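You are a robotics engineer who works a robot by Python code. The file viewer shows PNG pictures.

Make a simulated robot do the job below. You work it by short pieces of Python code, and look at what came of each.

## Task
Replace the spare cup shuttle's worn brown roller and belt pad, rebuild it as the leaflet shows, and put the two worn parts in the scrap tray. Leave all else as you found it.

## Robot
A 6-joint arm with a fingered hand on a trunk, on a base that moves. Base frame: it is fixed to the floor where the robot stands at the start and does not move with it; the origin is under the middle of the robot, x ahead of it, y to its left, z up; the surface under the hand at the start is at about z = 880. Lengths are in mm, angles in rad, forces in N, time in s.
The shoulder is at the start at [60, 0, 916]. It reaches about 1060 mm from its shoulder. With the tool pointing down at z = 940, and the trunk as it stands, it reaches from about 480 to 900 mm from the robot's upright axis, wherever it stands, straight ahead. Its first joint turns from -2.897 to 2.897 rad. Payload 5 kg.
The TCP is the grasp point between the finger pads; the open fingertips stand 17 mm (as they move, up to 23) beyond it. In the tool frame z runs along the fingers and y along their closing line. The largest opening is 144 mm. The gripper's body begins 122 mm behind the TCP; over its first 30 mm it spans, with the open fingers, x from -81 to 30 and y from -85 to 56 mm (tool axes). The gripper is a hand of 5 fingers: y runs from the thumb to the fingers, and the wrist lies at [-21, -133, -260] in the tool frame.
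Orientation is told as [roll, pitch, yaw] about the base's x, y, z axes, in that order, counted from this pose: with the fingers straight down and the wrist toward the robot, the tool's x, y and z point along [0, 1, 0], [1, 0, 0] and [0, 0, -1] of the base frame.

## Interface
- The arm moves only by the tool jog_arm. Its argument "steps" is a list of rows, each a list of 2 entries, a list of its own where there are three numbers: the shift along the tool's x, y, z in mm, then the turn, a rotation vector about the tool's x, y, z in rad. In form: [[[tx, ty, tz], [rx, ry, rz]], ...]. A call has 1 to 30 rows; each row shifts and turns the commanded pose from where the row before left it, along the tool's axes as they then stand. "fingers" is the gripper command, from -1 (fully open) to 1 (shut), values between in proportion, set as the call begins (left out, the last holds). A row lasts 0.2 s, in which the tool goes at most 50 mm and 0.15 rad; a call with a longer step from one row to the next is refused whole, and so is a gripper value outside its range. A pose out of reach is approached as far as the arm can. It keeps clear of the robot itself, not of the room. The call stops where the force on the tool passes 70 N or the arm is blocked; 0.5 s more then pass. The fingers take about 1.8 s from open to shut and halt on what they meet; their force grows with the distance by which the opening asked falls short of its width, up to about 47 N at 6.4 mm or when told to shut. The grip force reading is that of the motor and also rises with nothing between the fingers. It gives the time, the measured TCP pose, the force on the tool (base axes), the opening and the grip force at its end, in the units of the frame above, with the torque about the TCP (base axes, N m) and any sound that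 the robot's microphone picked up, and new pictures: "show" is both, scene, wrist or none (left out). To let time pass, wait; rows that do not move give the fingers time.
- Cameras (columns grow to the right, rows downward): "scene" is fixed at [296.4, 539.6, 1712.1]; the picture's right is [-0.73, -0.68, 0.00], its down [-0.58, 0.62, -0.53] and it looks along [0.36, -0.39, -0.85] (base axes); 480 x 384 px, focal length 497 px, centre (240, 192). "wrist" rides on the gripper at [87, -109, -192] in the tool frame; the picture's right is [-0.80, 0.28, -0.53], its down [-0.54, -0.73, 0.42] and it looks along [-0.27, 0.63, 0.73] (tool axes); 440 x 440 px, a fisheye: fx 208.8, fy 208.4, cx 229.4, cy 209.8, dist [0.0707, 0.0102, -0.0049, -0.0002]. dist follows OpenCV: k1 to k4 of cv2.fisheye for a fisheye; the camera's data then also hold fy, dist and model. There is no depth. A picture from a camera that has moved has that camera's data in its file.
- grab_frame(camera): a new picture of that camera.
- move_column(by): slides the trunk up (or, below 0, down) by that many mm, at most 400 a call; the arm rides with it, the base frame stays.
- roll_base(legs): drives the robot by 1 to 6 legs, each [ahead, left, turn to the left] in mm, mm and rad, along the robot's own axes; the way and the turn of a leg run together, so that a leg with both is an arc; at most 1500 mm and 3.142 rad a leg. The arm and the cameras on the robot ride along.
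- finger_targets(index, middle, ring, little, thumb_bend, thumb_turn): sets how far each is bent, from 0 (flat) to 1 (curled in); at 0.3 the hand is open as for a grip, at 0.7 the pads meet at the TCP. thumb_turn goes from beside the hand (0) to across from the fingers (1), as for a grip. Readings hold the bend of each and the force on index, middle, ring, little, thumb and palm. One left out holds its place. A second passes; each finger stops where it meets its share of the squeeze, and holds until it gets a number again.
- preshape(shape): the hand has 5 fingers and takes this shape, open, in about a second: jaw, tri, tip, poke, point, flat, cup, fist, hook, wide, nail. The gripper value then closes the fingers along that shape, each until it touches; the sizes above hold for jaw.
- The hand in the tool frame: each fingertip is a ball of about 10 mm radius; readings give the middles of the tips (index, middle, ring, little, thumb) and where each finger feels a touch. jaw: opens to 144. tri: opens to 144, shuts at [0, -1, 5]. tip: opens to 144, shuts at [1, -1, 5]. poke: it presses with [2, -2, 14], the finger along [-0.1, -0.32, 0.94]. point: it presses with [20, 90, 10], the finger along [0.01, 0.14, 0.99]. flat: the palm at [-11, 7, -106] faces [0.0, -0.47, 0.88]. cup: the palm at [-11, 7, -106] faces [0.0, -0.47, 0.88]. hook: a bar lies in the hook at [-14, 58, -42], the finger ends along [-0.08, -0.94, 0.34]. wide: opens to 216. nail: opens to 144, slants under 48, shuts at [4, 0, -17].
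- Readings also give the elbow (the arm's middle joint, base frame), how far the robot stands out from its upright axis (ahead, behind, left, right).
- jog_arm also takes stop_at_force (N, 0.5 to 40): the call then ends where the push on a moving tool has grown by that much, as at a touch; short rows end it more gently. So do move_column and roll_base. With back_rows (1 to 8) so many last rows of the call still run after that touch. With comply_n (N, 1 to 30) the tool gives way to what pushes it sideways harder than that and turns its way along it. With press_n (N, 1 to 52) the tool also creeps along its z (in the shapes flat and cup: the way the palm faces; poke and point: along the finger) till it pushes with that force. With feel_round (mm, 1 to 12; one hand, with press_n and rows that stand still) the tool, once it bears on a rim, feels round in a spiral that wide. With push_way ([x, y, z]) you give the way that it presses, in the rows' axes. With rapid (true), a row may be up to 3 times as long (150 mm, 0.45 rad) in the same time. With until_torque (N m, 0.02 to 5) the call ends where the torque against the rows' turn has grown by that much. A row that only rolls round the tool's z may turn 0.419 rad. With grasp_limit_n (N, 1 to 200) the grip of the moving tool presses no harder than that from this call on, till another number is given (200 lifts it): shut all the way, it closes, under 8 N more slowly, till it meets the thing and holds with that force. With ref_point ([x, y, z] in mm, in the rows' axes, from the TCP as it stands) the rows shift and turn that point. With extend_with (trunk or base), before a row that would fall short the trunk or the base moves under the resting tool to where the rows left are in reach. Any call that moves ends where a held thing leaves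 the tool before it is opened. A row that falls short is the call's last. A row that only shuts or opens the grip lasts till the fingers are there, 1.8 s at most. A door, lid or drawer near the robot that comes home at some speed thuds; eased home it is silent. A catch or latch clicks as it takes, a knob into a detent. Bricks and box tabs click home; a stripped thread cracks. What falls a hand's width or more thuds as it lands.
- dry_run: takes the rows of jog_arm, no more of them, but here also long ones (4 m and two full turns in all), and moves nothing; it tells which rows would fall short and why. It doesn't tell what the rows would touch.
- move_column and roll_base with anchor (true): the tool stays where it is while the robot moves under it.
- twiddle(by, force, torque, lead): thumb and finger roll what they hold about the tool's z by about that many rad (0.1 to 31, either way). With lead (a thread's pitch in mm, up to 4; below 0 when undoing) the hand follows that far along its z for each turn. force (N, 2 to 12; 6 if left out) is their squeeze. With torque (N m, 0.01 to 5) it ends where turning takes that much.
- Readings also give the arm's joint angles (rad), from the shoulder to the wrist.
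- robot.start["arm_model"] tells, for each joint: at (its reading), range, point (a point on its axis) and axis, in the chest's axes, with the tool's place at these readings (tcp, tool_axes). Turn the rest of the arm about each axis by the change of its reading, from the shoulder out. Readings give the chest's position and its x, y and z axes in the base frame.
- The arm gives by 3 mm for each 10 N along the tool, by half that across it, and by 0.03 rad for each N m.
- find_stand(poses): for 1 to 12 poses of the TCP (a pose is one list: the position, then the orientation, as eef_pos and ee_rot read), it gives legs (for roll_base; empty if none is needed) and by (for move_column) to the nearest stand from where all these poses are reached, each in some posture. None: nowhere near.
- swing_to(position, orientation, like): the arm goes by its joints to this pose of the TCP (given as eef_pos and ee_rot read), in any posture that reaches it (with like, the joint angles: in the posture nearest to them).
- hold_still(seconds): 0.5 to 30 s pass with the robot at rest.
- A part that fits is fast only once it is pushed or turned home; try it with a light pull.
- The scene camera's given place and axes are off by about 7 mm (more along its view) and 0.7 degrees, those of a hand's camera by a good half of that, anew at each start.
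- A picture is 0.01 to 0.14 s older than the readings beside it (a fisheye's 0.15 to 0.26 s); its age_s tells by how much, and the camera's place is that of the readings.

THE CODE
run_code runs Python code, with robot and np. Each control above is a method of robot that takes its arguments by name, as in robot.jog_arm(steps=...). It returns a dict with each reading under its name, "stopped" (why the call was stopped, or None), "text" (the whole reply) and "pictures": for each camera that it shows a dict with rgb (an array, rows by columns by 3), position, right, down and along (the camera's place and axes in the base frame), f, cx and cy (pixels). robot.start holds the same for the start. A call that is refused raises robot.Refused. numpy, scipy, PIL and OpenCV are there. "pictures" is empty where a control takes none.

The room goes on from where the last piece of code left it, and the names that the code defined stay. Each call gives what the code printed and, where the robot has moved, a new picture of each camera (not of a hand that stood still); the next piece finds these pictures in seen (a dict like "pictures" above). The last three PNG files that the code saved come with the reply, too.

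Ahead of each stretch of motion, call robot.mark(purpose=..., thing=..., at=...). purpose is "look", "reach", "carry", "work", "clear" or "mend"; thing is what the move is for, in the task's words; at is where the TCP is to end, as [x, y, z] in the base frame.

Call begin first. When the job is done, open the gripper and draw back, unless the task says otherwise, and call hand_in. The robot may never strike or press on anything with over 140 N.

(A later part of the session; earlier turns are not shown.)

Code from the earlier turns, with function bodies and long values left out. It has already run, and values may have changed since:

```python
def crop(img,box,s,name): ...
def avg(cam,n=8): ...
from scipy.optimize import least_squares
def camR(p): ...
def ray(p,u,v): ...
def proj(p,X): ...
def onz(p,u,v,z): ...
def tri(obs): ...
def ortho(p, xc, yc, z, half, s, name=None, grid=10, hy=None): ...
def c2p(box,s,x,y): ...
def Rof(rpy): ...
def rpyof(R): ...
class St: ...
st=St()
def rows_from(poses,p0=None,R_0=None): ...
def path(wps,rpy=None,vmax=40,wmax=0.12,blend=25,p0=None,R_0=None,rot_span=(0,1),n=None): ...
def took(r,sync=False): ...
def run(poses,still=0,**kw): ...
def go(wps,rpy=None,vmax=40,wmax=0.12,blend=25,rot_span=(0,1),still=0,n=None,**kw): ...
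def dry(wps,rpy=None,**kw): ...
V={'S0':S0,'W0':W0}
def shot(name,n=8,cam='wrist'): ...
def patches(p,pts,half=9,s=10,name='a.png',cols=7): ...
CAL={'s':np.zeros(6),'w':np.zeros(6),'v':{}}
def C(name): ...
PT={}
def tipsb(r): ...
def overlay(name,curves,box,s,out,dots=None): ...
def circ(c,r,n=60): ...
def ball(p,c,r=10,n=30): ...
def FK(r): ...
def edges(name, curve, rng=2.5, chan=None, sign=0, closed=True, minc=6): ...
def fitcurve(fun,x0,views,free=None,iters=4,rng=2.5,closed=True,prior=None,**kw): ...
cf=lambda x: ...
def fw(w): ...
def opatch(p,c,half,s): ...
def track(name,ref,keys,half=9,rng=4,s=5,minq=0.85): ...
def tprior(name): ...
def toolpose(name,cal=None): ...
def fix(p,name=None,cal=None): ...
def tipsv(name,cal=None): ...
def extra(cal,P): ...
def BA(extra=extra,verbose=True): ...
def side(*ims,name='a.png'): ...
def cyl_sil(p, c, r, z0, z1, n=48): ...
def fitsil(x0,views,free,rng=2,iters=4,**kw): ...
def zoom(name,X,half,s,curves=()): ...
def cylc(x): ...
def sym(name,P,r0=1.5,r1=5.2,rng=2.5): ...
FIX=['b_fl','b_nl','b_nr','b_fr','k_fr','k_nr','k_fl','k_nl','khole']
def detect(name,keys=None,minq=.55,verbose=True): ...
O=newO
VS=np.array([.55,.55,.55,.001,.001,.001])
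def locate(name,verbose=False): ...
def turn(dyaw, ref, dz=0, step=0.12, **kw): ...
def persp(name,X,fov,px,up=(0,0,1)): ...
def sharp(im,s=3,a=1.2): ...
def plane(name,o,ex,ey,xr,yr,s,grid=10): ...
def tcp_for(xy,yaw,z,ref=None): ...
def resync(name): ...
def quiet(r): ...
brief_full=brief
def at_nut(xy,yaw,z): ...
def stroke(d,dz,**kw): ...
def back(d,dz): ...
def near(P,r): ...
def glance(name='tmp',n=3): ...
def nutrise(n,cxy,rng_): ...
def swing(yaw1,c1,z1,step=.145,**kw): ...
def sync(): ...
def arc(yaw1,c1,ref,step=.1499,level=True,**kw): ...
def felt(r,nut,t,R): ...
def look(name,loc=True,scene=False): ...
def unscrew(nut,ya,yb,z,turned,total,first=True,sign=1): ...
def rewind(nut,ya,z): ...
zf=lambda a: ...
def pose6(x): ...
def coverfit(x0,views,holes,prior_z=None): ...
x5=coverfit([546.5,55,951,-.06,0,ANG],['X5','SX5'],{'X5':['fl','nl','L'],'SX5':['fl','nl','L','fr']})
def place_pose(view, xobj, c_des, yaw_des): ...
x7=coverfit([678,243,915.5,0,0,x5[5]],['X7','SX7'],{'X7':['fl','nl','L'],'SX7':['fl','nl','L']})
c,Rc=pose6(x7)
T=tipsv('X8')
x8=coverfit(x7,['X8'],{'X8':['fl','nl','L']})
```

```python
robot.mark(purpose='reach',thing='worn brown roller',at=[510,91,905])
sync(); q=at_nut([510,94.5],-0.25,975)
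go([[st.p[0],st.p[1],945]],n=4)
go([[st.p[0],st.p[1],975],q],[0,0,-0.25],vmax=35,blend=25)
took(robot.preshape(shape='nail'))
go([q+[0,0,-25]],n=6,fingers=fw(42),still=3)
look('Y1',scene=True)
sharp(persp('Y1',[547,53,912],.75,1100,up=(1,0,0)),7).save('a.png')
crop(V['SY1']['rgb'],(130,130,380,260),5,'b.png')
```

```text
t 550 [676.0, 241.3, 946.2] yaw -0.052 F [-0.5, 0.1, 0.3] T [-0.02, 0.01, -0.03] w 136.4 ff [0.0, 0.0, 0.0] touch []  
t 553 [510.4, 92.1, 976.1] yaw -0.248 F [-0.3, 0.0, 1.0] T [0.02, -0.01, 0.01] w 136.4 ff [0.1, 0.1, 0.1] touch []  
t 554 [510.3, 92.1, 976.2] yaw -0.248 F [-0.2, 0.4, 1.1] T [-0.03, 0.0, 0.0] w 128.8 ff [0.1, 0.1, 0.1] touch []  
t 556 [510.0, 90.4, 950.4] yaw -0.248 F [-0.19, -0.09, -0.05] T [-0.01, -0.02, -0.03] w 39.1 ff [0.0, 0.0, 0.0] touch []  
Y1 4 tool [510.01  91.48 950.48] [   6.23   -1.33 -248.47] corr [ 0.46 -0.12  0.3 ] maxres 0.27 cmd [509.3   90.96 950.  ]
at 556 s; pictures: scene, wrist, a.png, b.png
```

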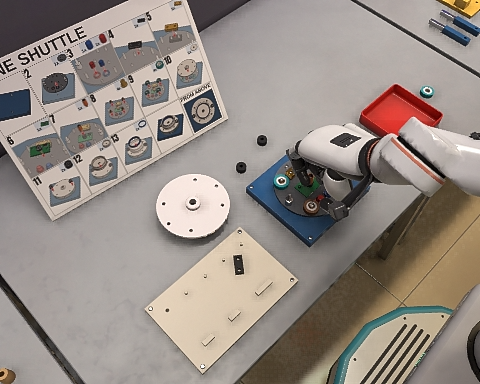

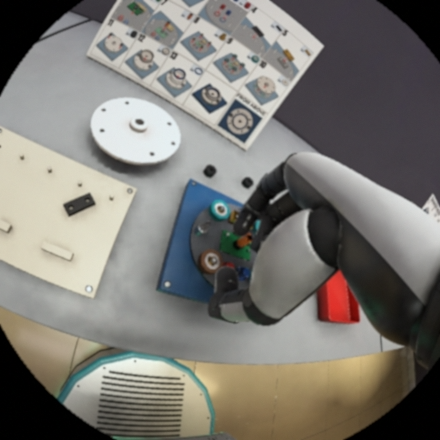

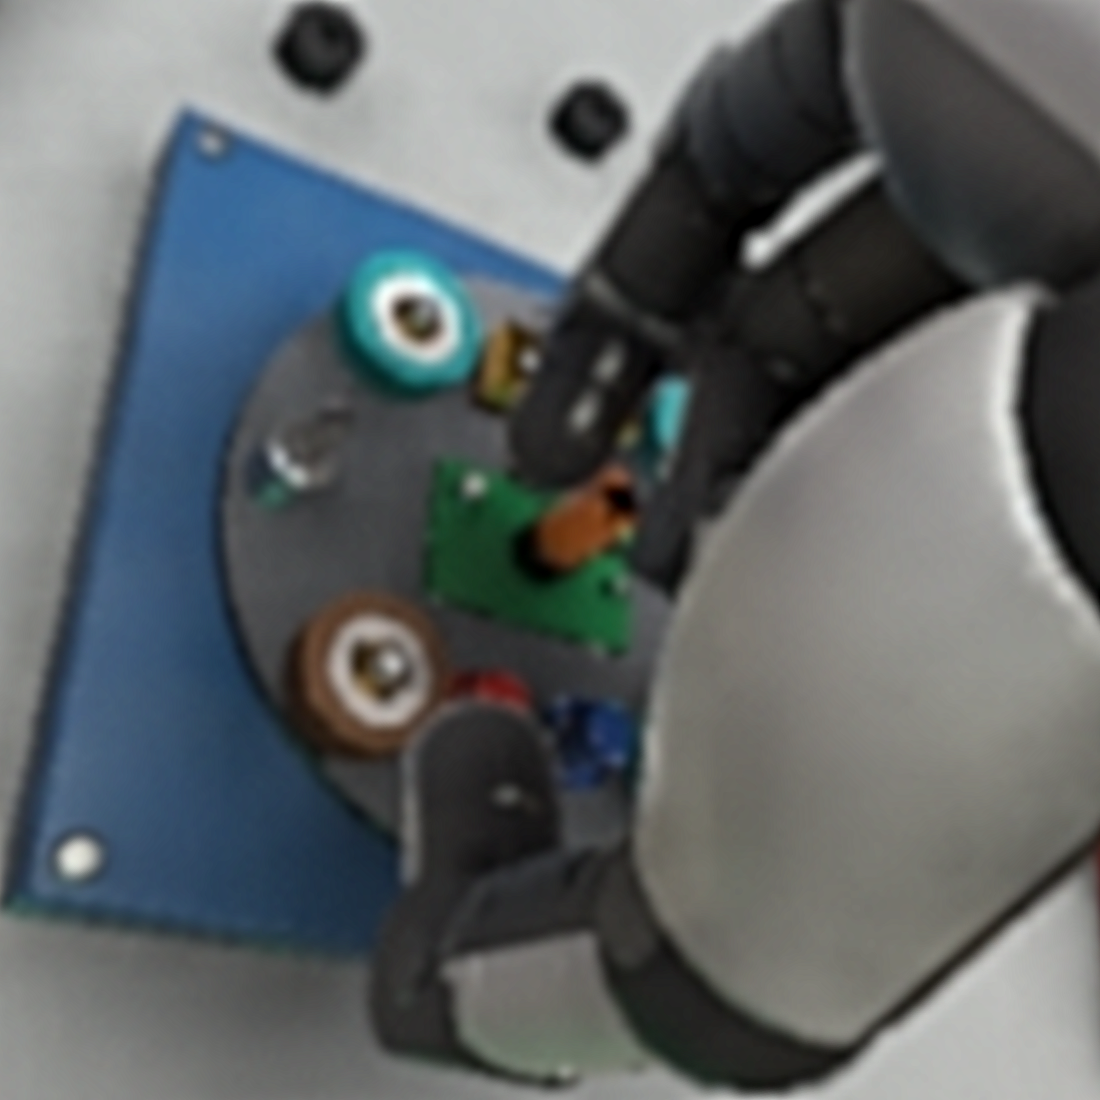

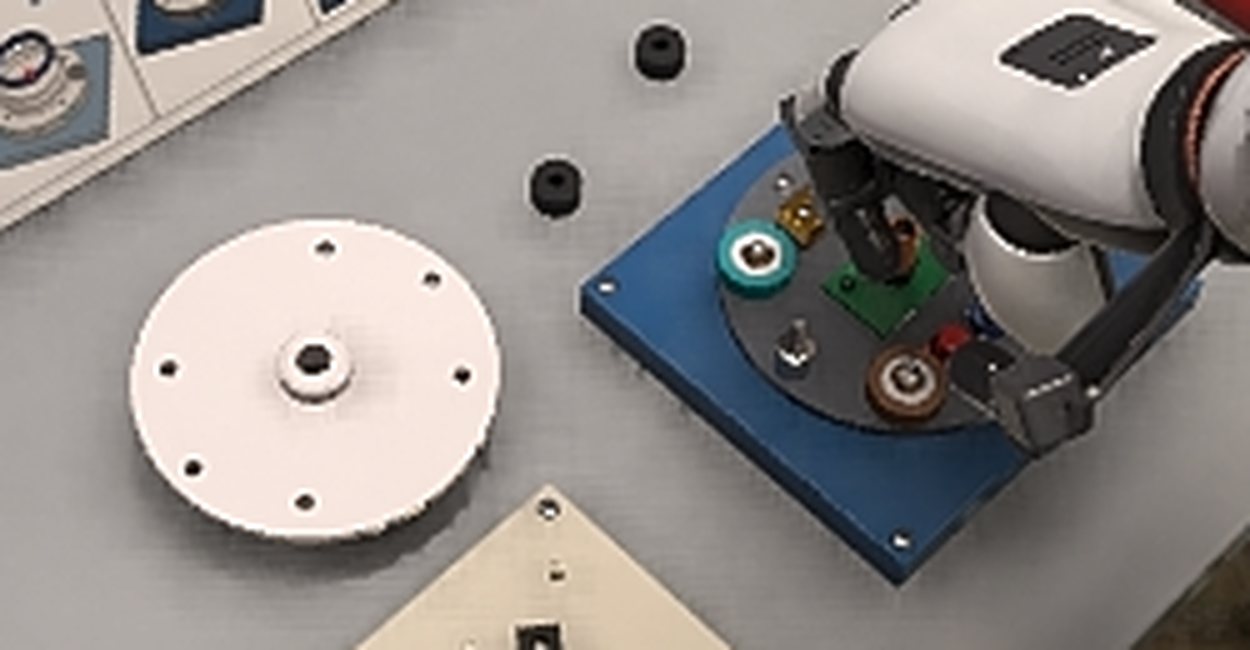

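```python
more=['Wf','Wh','Wi','Wk','Wn','Wo','Wu','Ww','X1','X2','X4','X5','X7','X8','Y1']
for n in more:
    print(n,end=': '); O[n]=detect(n,minq=.72)
BA(verbose=False)
for n in O:
    bad={k:(proj(C(n),PT[k])-O[n][k]).round(1).tolist() for k in O[n] if k in PT and np.abs(proj(C(n),PT[k])-O[n][k]).max()>.6}
    if bad: print(n,bad,{k:np.round(O[n][k]) for k in bad})
print({k:PT[k].round(2).tolist() for k in FIX})
patches(V['X7'],O['X7'])
```

```text
Wf: b_fl [-0.1 -0.3] 0.94; b_nl [-0.3 -0. ] 0.91; b_fr [0.3 0.4] 0.94; k_fr [-0.2  0.2] 0.93; k_nr [0.3 0.1] 0.90; 
Wh: b_fl [-0.3  0.1] 0.93; b_nl [0.2 0. ] 0.95; b_nr [-0.1 -0.1] 0.91; k_fr [-0.1 -0.1] 0.90; k_nr [0.1 0. ] 0.94; k_fl [-0.3 -0.1] 0.88; 
Wi: b_nl [-0.7 -0.7] 0.88; b_nr [0.1 0. ] 0.96; k_nr [-0.   1.6] 0.92; 
Wk: b_fl [-0.4  0.1] 0.91; k_fr [ 0.7 -1.4] 0.88; k_fl [-0.1 -0.1] 0.88; khole [0.1 0.1] 0.97; 
Wn: b_fl [-0.1  0.5] 0.87; b_nl [-1.  -0.8] 0.88; b_fr [ 0.5 -0.6] 0.80; k_fr [ 0.2 -0.2] 0.94; k_nr [0.  0.1] 0.82; 
Wo: b_nl [0.  0.8] 0.95; b_nr [ 0.2 -0.2] 0.91; b_fr [-1.1  0.4] 0.91; k_fr [-0.   0.1] 0.87; k_nr [-0.  -0.3] 0.94; k_fl [0.1 1.4] 0.78; k_nl [0.1 1.1] 0.81; khole [-0.6  0.1] 0.84; 
Wu: b_fl [-0.4 -0.3] 0.94; b_nr [ 0.7 -0.8] 0.78; b_fr [0.  0.2] 0.94; k_fr [-0.1  0.6] 0.94; k_nr [0.3 0.2] 0.89; 
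Ww: b_nl [-0.8 -0.2] 0.89; k_fr [0.3 0. ] 0.84; 
X1: b_fl [-0.7 -0.2] 0.89; b_fr [ 0.3 -0.2] 0.82; k_fr [0.1 0.1] 0.90; khole [0.  0.5] 0.81; 
X2: b_fl [0.1 0.2] 0.88; b_nl [ 0.1 -0. ] 0.96; b_nr [-0.1  0.1] 0.90; k_fr [-0.1 -0.1] 0.93; k_nr [ 0.  -0.1] 0.95; 
X4: b_fl [0.3 0.6] 0.84; b_nl [0. 0.] 0.98; b_nr [-0.  -0.1] 0.90; k_fr [-0.2 -0.1] 0.93; k_nr [ 0.  -0.1] 0.97; 
X5: b_fl [0.4 0.2] 0.85; b_nl [ 0.1 -0. ] 0.95; b_nr [-0.   0.1] 0.89; k_fr [-0.1 -0.1] 0.92; k_nr [-0.   0.1] 0.95; 
X7: b_fl [-0.   0.5] 0.93; k_fr [ 0.9 -2. ] 0.84; k_fl [-0.1 -0.1] 0.89; khole [-0.1  0.2] 0.97; 
X8: b_fl [-0.   0.2] 0.92; k_fr [ 1.  -2.3] 0.83; k_fl [-0.1 -0.1] 0.92; khole [-0.1  0.1] 0.97; 
Y1: b_fl [-0.1  0.4] 0.78; b_nl [-0.1  0. ] 0.96; k_fr [ 0.  -0.1] 0.92; k_nr [-0.  -0.1] 0.91; 
s [ 1.07 -7.28 -7.56] [ 2.02 13.21  0.17] w [-1.34  1.04  3.26] [ 3.36  7.85 11.31] sd w [0.4  0.42 0.56] [1.29 1.33 1.26] cost 118.89012891205843
W0 {'b_nr': [-0.2, 0.8]} {'b_nr': array([135., 237.])}
Wd {'b_nl': [-0.7, 0.2]} {'b_nl': array([173., 314.])}
Wi {'b_nl': [0.6, -0.1]} {'b_nl': array([190., 194.])}
Wk {'k_fr': [-1.1, 0.1]} {'k_fr': array([212., 352.])}
Wn {'b_nl': [-0.8, -0.0]} {'b_nl': array([244., 321.])}
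Wo {'b_nl': [-0.1, 0.7], 'b_fr': [0.6, -0.1]} {'b_nl': array([150., 234.]), 'b_fr': array([279., 364.])}
X7 {'k_fr': [-1.6, 0.2]} {'k_fr': array([218., 348.])}
X8 {'k_fr': [-1.9, 0.3]} {'k_fr': array([218., 347.])}
{'b_fl': [627.79, 131.82, 899.99], 'b_nl': [474.38, 139.71, 900.08], 'b_nr': [464.7, -23.89, 899.94], 'b_fr': [618.83, -32.04, 899.97], 'k_fr': [582.36, 214.96, 889.78], 'k_nr': [448.7, 222.39, 889.72], 'k_fl': [594.07, 428.17, 889.79], 'k_nl': [460.68, 435.71, 890.26], 'khole': [571.19, 410.56, 889.08]}
at 556 s; pictures: a.png
```

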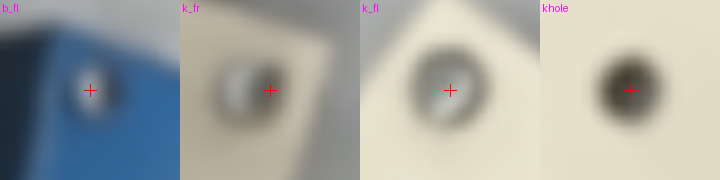

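```python
for n in O:
    for k in list(O[n]):
        if k in PT and np.abs(proj(C(n),PT[k])-O[n][k]).max()>.65: del O[n][k]
BA(verbose=False); PT['k_nl']=PT['k_fl']+PT['k_nr']-PT['k_fr']
print({k:PT[k].round(2).tolist() for k in PT})
def locate(name,verbose=False):
    out=detect(name,verbose=verbose,minq=.75); ks=list(out)
    def res(c):
        cal=dict(CAL); cal['v']={name:c}
        r=((proj(fix(V[name],name,cal),np.array([PT[k] for k in ks]))-np.array([out[k] for k in ks]))/.22).ravel() if ks else np.zeros(0)
        return np.r_[np.sign(r)*np.sqrt(3*np.log1p(r*r/3)),c/VS]
    s=least_squares(res,np.zeros(6),x_scale=VS); CAL['v'][name]=s.x
    t,R=toolpose(name); mx=max([np.abs(proj(C(name),PT[k])-out[k]).max() for k in ks]+[0])
    print(name,len(ks),'tool',t,rpyof(R)*1000,'corr',s.x[:3],'maxres %.2f'%mx,'cmd',st.p)
    return t,R
VW={'Y1':None,'SY1':None,'X7':None}
cf2=lambda x:circ(x[:3],x[3],48)
hub_nl=fitcurve(cf2,[510,94.5,919,9.3],VW,rng=2,chan=[0,1,1])
hub_fl=fitcurve(cf2,[587.7,90.2,919,9.3],VW,rng=2,chan=[1,0,0])
hub_fr=fitcurve(cf2,[583.5,12.5,hub_fl[2],hub_fl[3]],{'X7':None,'X8':None},free=[0,1],rng=2,chan=[1,0,0])
hub_nr=fitcurve(cf2,[506,16.6,hub_fl[2],hub_fl[3]],{'X7':None,'X8':None},free=[0,1],rng=2,chan=[1,0,0])
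rs=fitsil([*hub_nl[:2],15,910,hub_nl[2]],['Y1','SY1','X7'],[2,3],chan=[1,0,-1])
rs2=fitsil([*hub_fl[:2],15,910,hub_fl[2]],['Y1','SY1','X7'],[2,3],chan=[-1,1,0])
def msk(X,uv,i): return X[:,1]>60
ch=fitcurve(cf,[546.7,53.4,904,70],{'Y1':msk,'SY1':msk,'X7':msk},rng=2,chan=[1,1,1])
cs=[cf2(hub_nl),*cylc(rs),cf2(hub_fl),*cylc(rs2),cf(ch)]
zoom('Y1',[540,75,912],50,10,cs).save('a.png'); zoom('X7',[547,60,912],45,11,cs).save('b.png'); zoom('SY1',[547,75,912],35,14,cs).save('c.png')
```

```text
s [ 1.08 -7.72 -7.9 ] [ 1.5  13.17  0.06] w [-1.08  0.86  3.31] [ 2.63  6.64 11.11] sd w [0.4  0.41 0.56] [1.25 1.31 1.19] cost 87.70415689188633
{'b_fl': [627.83, 131.81, 899.81], 'b_fr': [618.88, -32.1, 899.78], 'b_nl': [474.29, 139.69, 899.84], 'b_nr': [464.63, -24.01, 899.74], 'h_fl': [587.62, 90.53, 926.27], 'h_nl': [509.78, 94.97, 926.26], 'h_nr': [505.68, 16.97, 926.27], 'k_fl': [594.05, 428.32, 889.7], 'k_fr': [582.22, 215.07, 889.67], 'k_nr': [448.57, 222.46, 889.66], 'khole': [571.14, 410.66, 889.01], 'newroller': [513.35, -341.64, 888.64], 'nutL': [550.09, 112.84, 935.89], 'plunger': [546.51, 53.65, 941.42], 'k_nl': [460.4, 435.7, 889.69]}
fit [509.76  95.35 920.25  10.1 ] n [48, 39, 41] mad 0.19
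fit [587.58  90.78 919.96  10.12] n [48, 32, 48] mad 0.18
fit [583.08  13.72 919.96  10.12] n [43, 40] mad 0.21
fit [505.26  17.5  919.96  10.12] n [45, 40] mad 0.20
sil [509.76  95.35  14.94 910.62 920.25] [43, 47, 32] mad 0.59
sil [587.58  90.78  15.21 910.97 919.96] [24, 36, 37] mad 0.50
fit [546.14  53.37 905.41  69.28] n [52, 52, 39] mad 0.19
at 556 s; pictures: a.png, b.png, c.png
```

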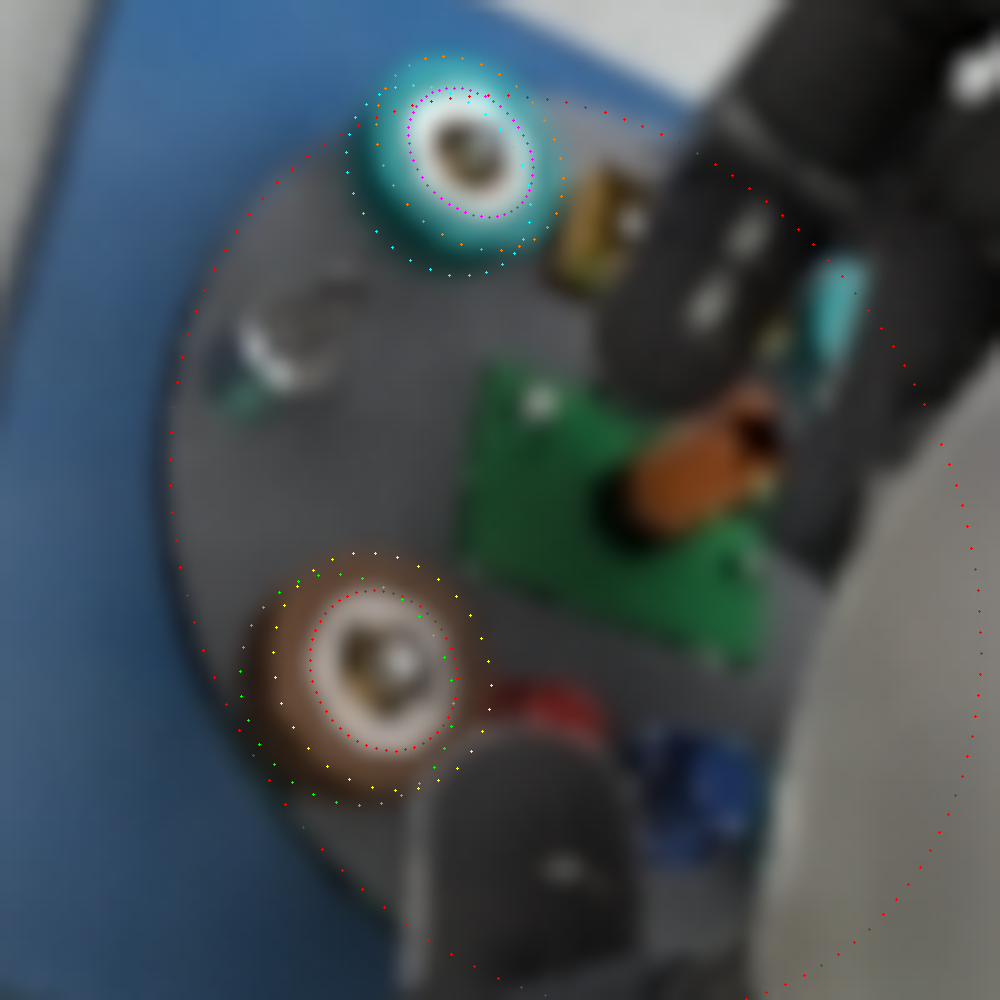

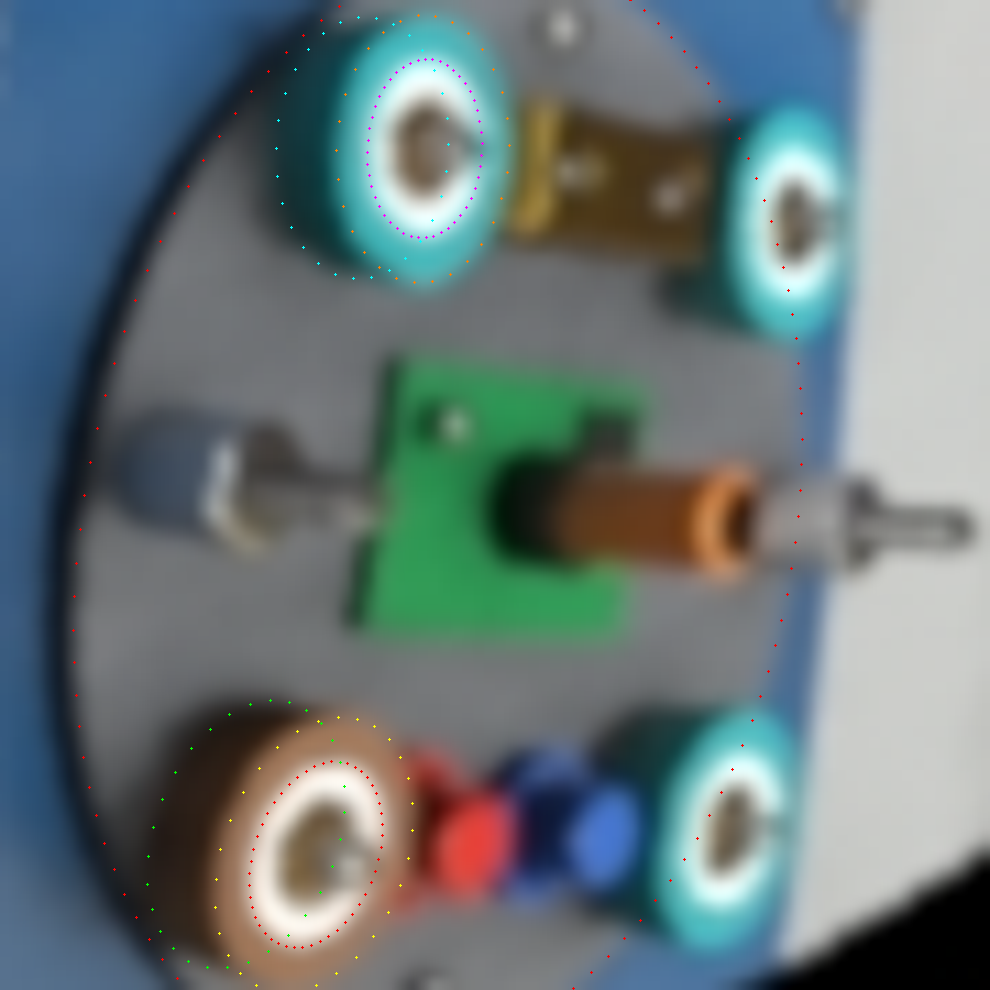

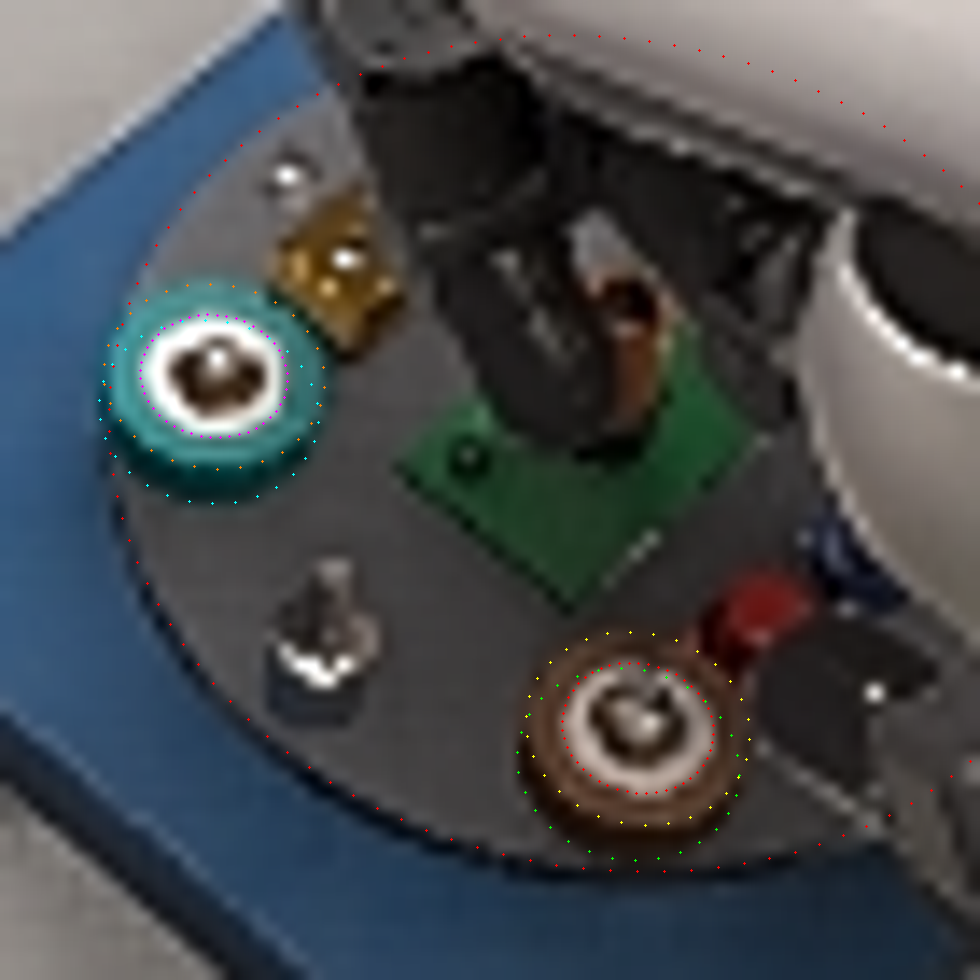

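```python
print(st.r['fingertips'])
sync(); RW=np.array([509.8,95.3]); REF2=np.array([3.2,-0.6,0])
q=tcp_for(RW,-0.15,925,ref=REF2)
go([q],[0,0,-0.15],n=4,fingers=fw(40),still=1)
t,R=sync(); print(t+R@REF2)
q=tcp_for(RW,-0.15,902.3,ref=REF2)
go([q+[0,0,15],q],[0,0,-0.15],n=6,blend=3,stop_at_force=2.5,still=1)
look('Y2'); brief_full(st.r); t,R=toolpose('Y2'); print(t+R@REF2)
zoom('Y2',[520,85,912],50,10,cylc(rs)).save('a.png')
```

```text
[[3.0, 29.0, -15.9], [-11.7, -4.4, -68.2], [-34.2, -9.7, -80.7], [-52.0, -11.6, -88.7], [3.2, -29.9, -18.5]]
t 558 [510.2, 92.0, 922.7] yaw -0.153 F [0.7, -0.5, 0.5] T [0.04, 0.0, 0.03] w 39.6 ff [0.0, 0.0, 0.0] touch []  
[509.62  94.43 923.12]
t 560 [509.3, 92.7, 903.0] yaw -0.145 F [0.0, -0.2, -0.2] T [-0.04, -0.01, -0.01] w 39.6 ff [0.0, 0.3, 0.0] touch []  
Y2 7 tool [509.9   92.82 903.55] [   3.23   -0.82 -145.84] corr [0.43 0.28 0.38] maxres 0.33 cmd [509.92  92.05 902.3 ]
time_s 559.6 | eef_pos [509.3, 92.7, 903.0] | ee_rot [0.004, -0.001, -0.145] | force [0.0, -0.2, -0.2] | ft_torque [-0.04, -0.01, -0.01] | gripper_width 39.6 | grip_force 0.2 | finger forces [0.0, 0.3, 0.1, 0.0, 0.0, 0.0] | fingertips [[3.3, 30.3, -16.0], [-11.8, -5.0, -67.6], [-36.3, -10.1, -78.5], [-51.7, -12.1, -88.3], [3.0, -32.2, -16.9]] | joint angles [-0.276, -0.316, 0.0, 2.229, -0.606, 0.775, 0.469]
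{"joints allow a turn about the tool's z of": [3.491, -0.175]}
[509.77  96.07 903.56]
at 560 s; pictures: scene, wrist, a.png
```

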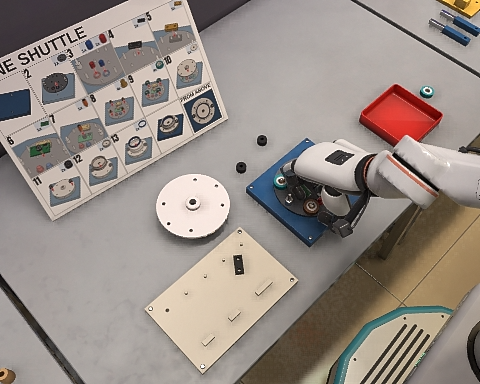

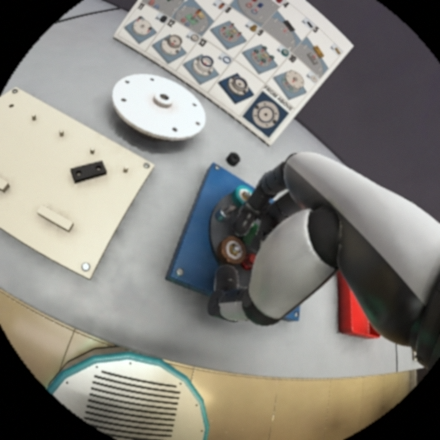

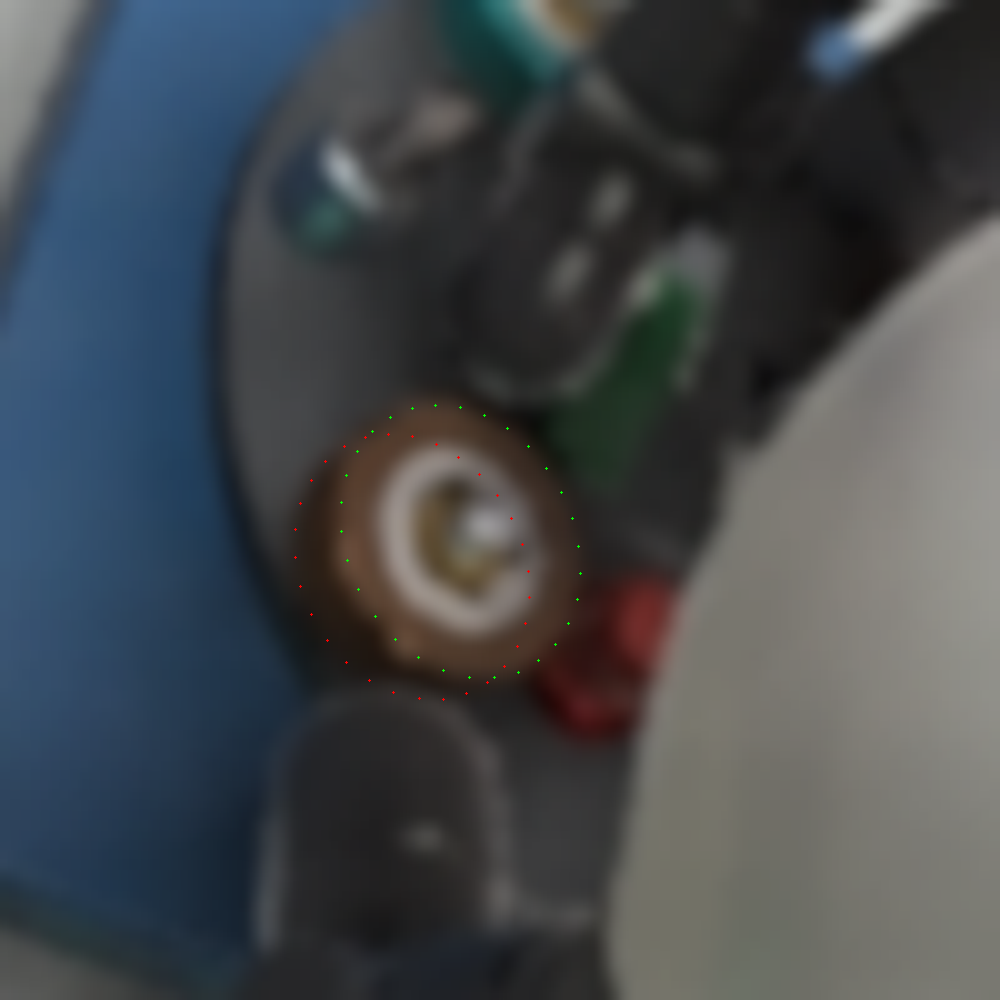

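```python
sync(); q=tcp_for(RW,-0.11,902.4,ref=REF2)
go([q],[0,0,-0.11],n=1,still=1,fingers=fw(36))
run([],still=1,fingers=1,grasp_limit_n=10)
run([],still=2); brief_full(st.r)
look('Y3')
robot.mark(purpose='carry',thing='worn brown roller',at=[525,-230,890])
sync(); go([st.p+[0,0,22]],n=7,stop_at_force=3,still=1)
look('Y4',scene=True)
side(zoom('Y3',[510,95,915],35,9),zoom('Y4',[510,95,922],35,9))
zoom('SY4',[520,90,915],35,12).save('b.png')
```

```text
t 560 [510.4, 91.5, 902.6] yaw -0.116 F [0.3, -0.3, 0.0] T [0.02, -0.04, -0.02] w 34.9 ff [0.1, 0.1, 0.0] touch []  
t 562 [510.2, 91.5, 902.6] yaw -0.116 F [-0.04, 0.1, -0.04] T [0.01, 0.02, -0.02] w 24.6 ff [8.3, 0.1, 7.5] touch [[4.4, 12.0, -16.6], [1.7, -16.2, -19.2]]  
t 562 [510.2, 91.5, 902.6] yaw -0.116 F [0.3, -0.04, 0.28] T [-0.01, -0.01, 0.03] w 23.2 ff [8.2, 0.0, 7.9] touch [[4.2, 12.6, -16.1], [1.7, -15.6, -18.6]]  
time_s 562.5 | eef_pos [510.2, 91.5, 902.6] | ee_rot [0.001, -0.002, -0.116] | force [1.5, 0.1, -0.3] | ft_torque [-0.01, -0.01, 0.03] | gripper_width 23.2 | grip_force 10.0 | finger forces [8.2, 0.0, 0.0, 0.0, 7.9, 0.0] | fingertips [[4.0, 20.0, -16.8], [-11.6, -5.8, -81.9], [-35.4, -8.2, -91.8], [-52.6, -8.2, -99.9], [3.0, -24.3, -17.1]] | joint angles [-0.264, -0.318, 0.0, 2.232, -0.574, 0.754, 0.421]
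{'mean force': [0.3, -0.04, 0.28], 'touch': [[4.2, 12.6, -16.1], None, None, None, [1.7, -15.6, -18.6]], "joints allow a turn about the tool's z of": [3.665, -0.175]}
Y3 7 tool [509.94  91.71 902.22] [  -0.33   -3.03 -116.29] corr [ 0.11 -0.48 -0.25] maxres 0.18 cmd [510.05  92.05 902.4 ]
t 564 [510.7, 92.5, 924.7] yaw -0.116 F [0.4, -0.2, 0.7] T [-0.01, -0.02, 0.0] w 23.1 ff [8.1, 0.1, 8.0] touch [[4.4, 12.6, -16.9], [1.7, -15.4, -17.7]]  
Y4 7 tool [510.01  91.34 924.14] [  -0.36   -1.95 -115.8 ] corr [ 0.17 -0.7  -0.28] maxres 0.28 cmd [509.92  91.71 924.25]
at 564 s; pictures: scene, wrist, a.png, b.png
```

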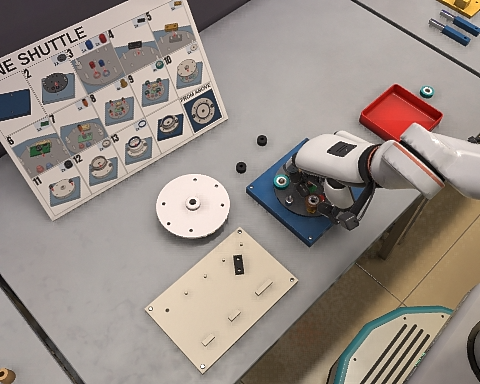

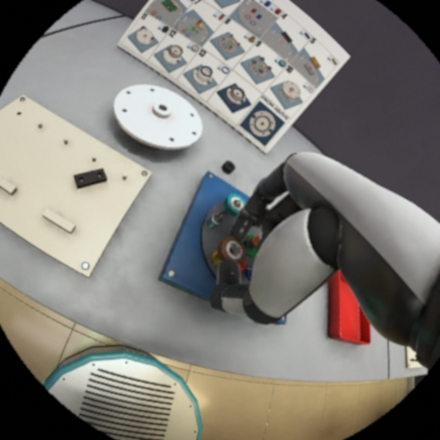

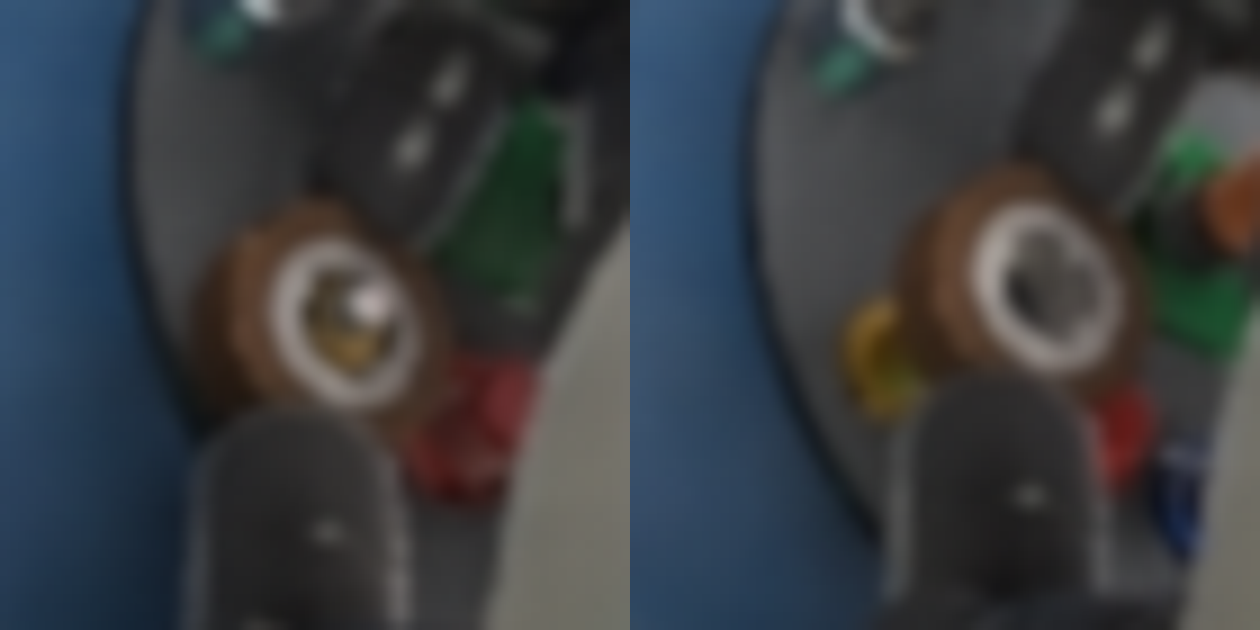

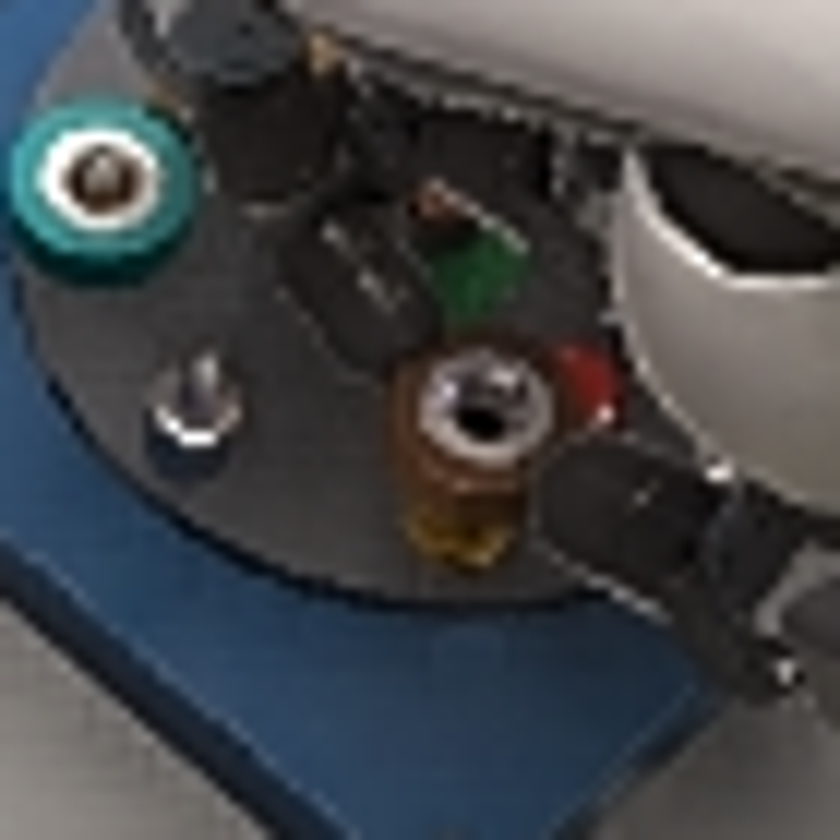

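```python
def rect(x,n=14):
    # x: cx,cy,z,half along,half across,angle
    t=np.linspace(-.75,.75,n); a,b=x[3],x[4]
    P=np.r_[np.c_[a+0*t,b*t],np.c_[-a*t,b+0*t],np.c_[-a+0*t,-b*t],np.c_[a*t,-b+0*t]]
    c,s=np.cos(x[5]),np.sin(x[5]); return np.c_[P@np.array([[c,s],[-s,c]])+x[:2],np.full(len(P),x[2])]
side(ortho(C('SX2'),520,-235,905,110,2.8,grid=20),ortho(C('SWi'),520,-235,905,110,2.8,grid=20),name='a.png')
side(ortho(C('X2'),520,-235,905,110,2.8,grid=20),ortho(C('Wt'),520,-235,905,110,2.8,grid=20),name='b.png')
```

```text
at 564 s; pictures: a.png, b.png
```

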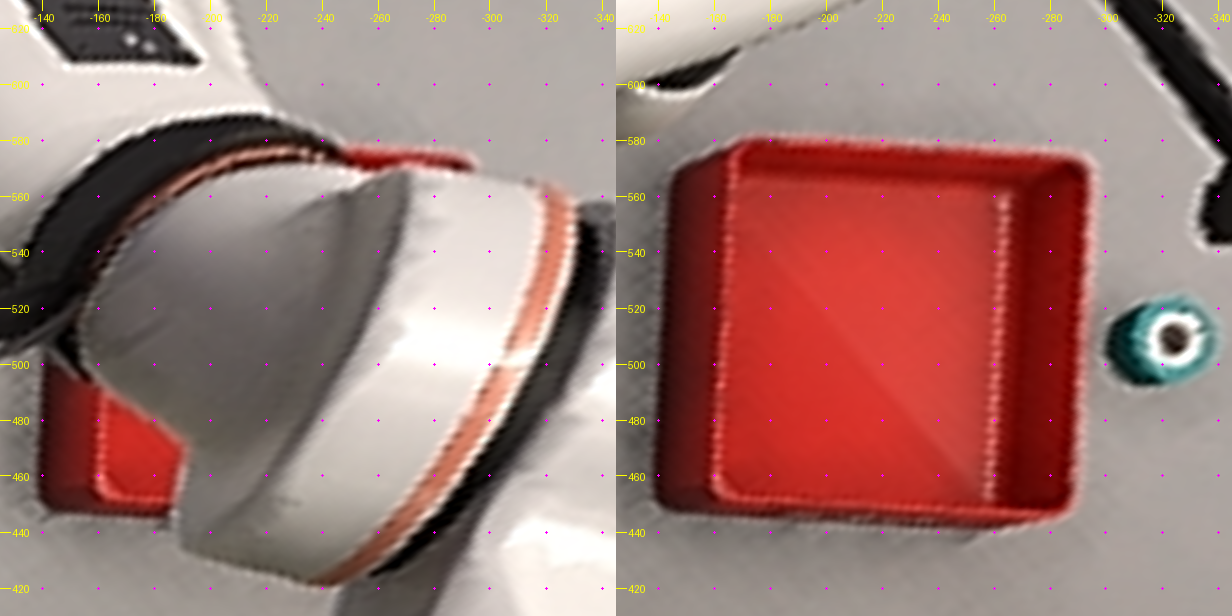

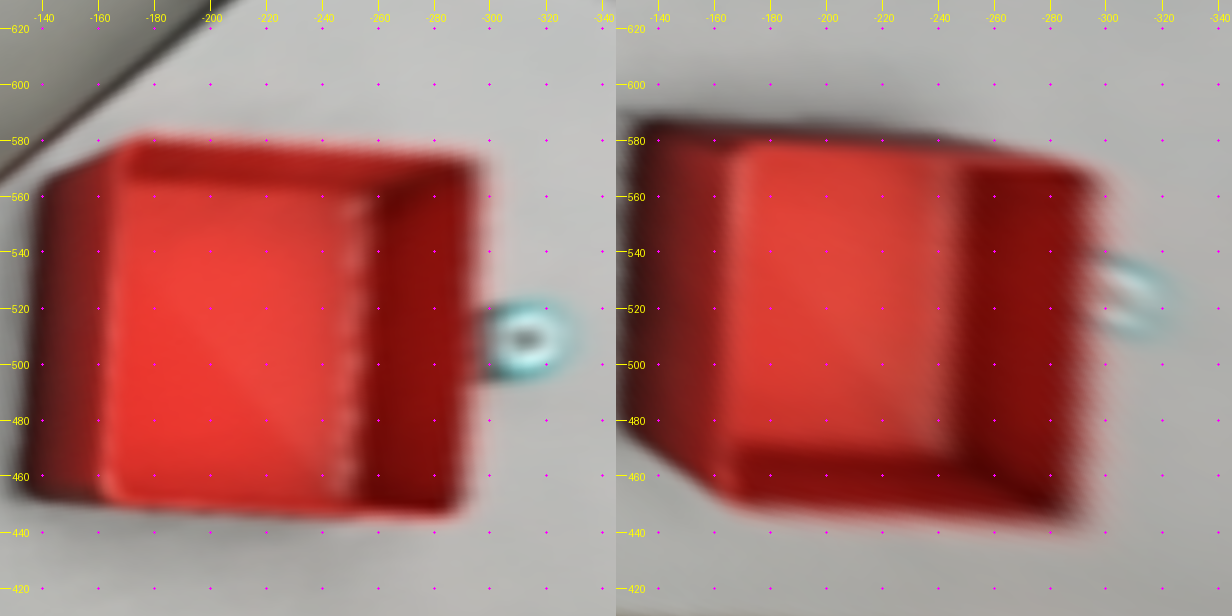

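```python
sync(); TRAY=np.array([513,-228.]); dg=np.array([np.cos(-.83),np.sin(-.83)])
q=tcp_for(TRAY+8*dg,-.83,905,ref=REF2)
go([[510,91.5,958],[q[0],q[1],958],q],[0,0,-.83],vmax=40,blend=30,rot_span=(.15,.85))
go([q+[0,0,-26]],n=6,stop_at_force=2.5,still=1)
look('Y5',scene=True); brief_full(st.r)
sharp(persp('Y5',[547,53,912],.6,1100),7).save('a.png')
zoom('SY5',[547,53,912],48,11).save('b.png')
```

```text
t 567 [516.5, -236.2, 904.7] yaw -0.831 F [-0.1, -0.1, 0.8] T [-0.01, -0.01, 0.02] w 22.8 ff [7.8, 0.0, 8.0] touch [[4.4, 13.6, -16.0], [1.7, -16.4, -17.6]]  
t 569 [517.4, -236.6, 879.9] yaw -0.829 F [0.8, 0.0, -0.2] T [0.0, 0.0, 0.01] w 22.7 ff [8.0, 0.0, 7.9] touch [[4.1, 13.3, -16.5], [2.7, -16.5, -17.2]]  
Y5 0 tool [ 517.41 -236.02  879.83] [  -4.64    1.59 -829.12] corr [0. 0. 0.] maxres 0.00 cmd [ 516.44 -236.51  879.  ]
time_s 568.9 | eef_pos [517.4, -236.6, 879.9] | ee_rot [-0.005, 0.001, -0.829] | force [0.8, 0.0, -0.2] | ft_torque [0.0, 0.0, 0.01] | gripper_width 22.7 | grip_force 10.1 | finger forces [8.0, 0.0, 0.0, 0.0, 7.9, 0.0] | fingertips [[4.0, 20.0, -16.8], [-12.4, -3.9, -84.2], [-36.2, -7.7, -92.7], [-51.9, -7.0, -101.4], [3.0, -24.3, -17.1]] | joint angles [0.407, -0.129, 0.0, 2.117, -0.637, 0.7, 0.546]
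{'touch': [[4.1, 13.3, -16.5], None, None, None, [2.7, -16.5, -17.2]], "joints allow a turn about the tool's z of": [3.491, -0.175]}
at 569 s; pictures: scene, wrist, a.png, b.png
```

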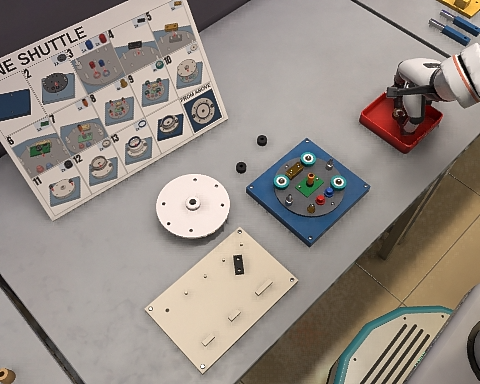

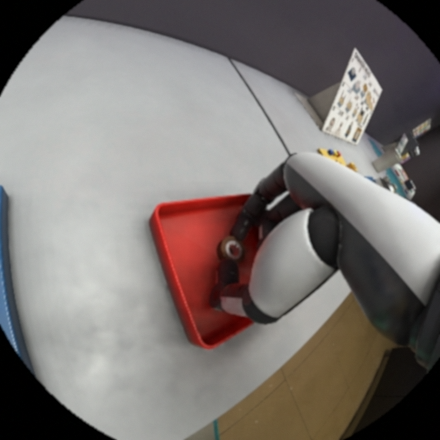

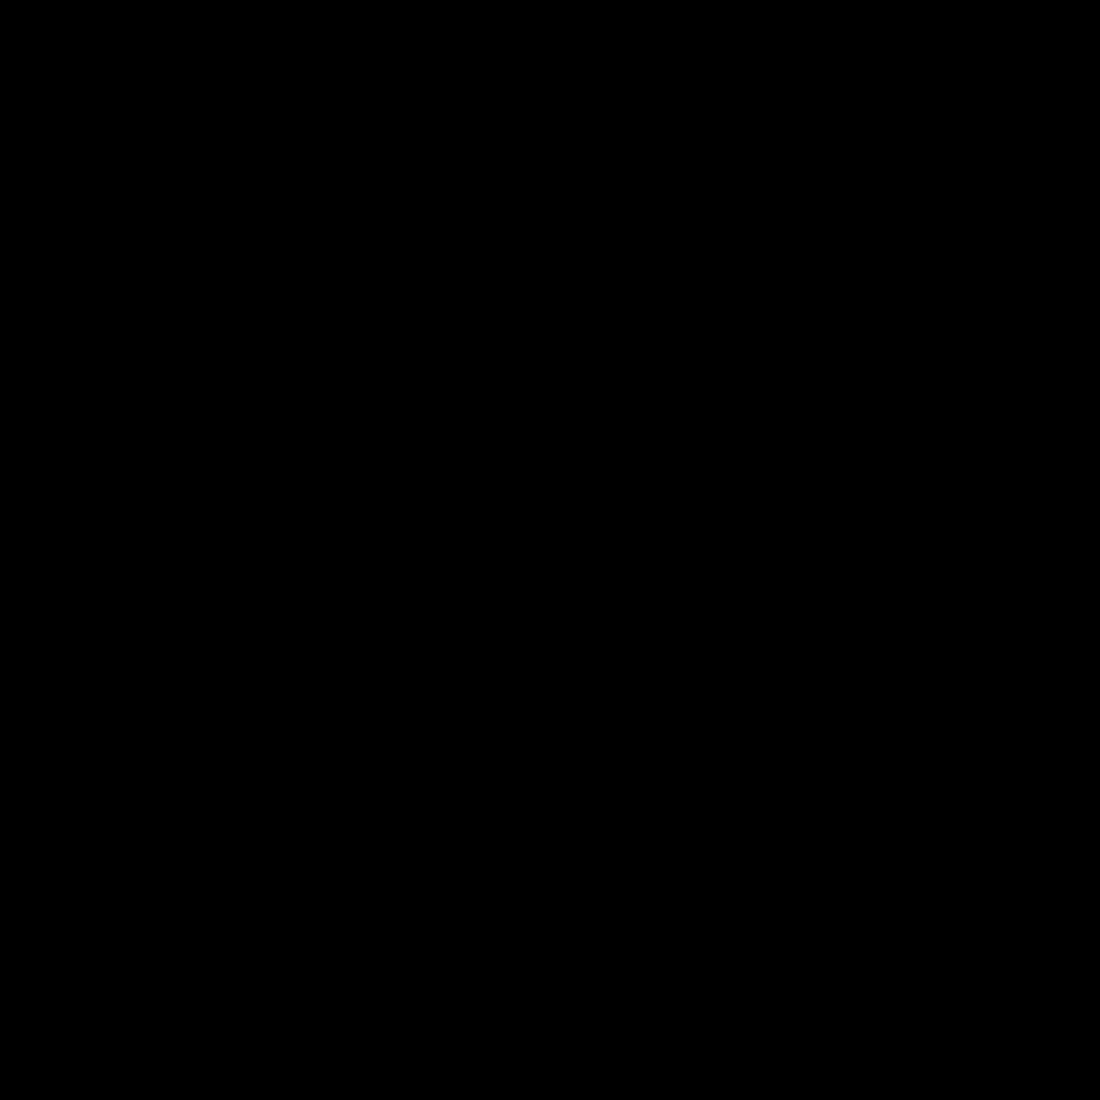

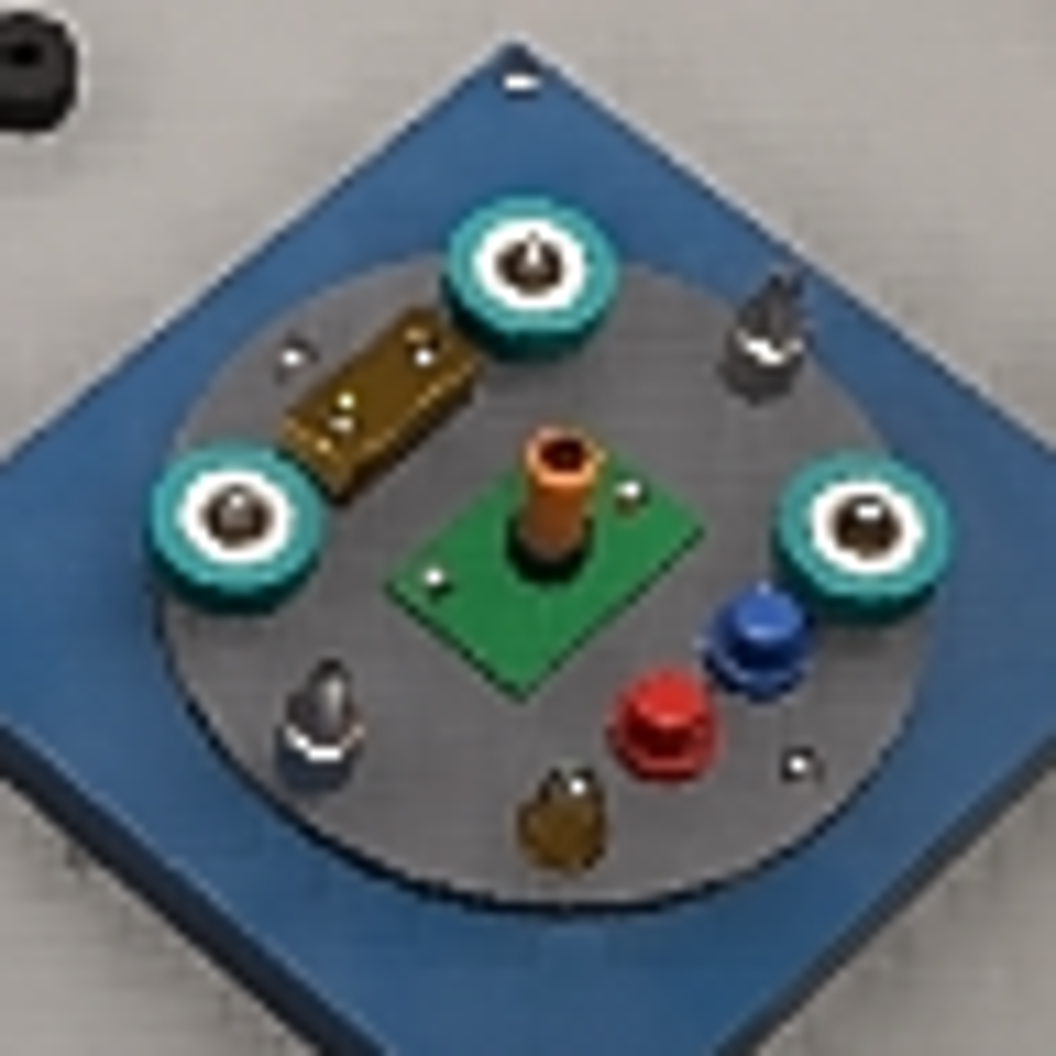

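```python
robot.mark(purpose='clear',thing='worn brown roller',at=[517,-236,900])
go([st.p+[0,0,-1.2]],n=1,stop_at_force=2.5)
run([],still=1,fingers=fw(36))
ortho(C('SY5'),565,53,913,50,9,'a.png',grid=10,hy=65)
side(ortho(C('X7'),565,53,913,45,6,grid=10,hy=52),ortho(C('Y1'),565,53,913,45,6,grid=10,hy=52),name='b.png')
sharp(persp('X7',[586,53,912],.2,900),14).save('c.png')
```

```text
t 569 [517.4, -236.6, 880.1] yaw -0.829 F [0.3, 0.2, 0.1] T [-0.01, -0.02, -0.04] w 22.7 ff [7.9, 0.0, 8.0] touch [[3.4, 12.9, -16.0], [3.6, -16.0, -17.5]]  
t 571 [517.4, -236.6, 880.2] yaw -0.829 F [-0.01, -0.15, 0.13] T [0.02, 0.02, -0.01] w 36.5 ff [0.0, 0.1, 0.0] touch []
at 571 s; pictures: scene, wrist, a.png, b.png, c.png
```

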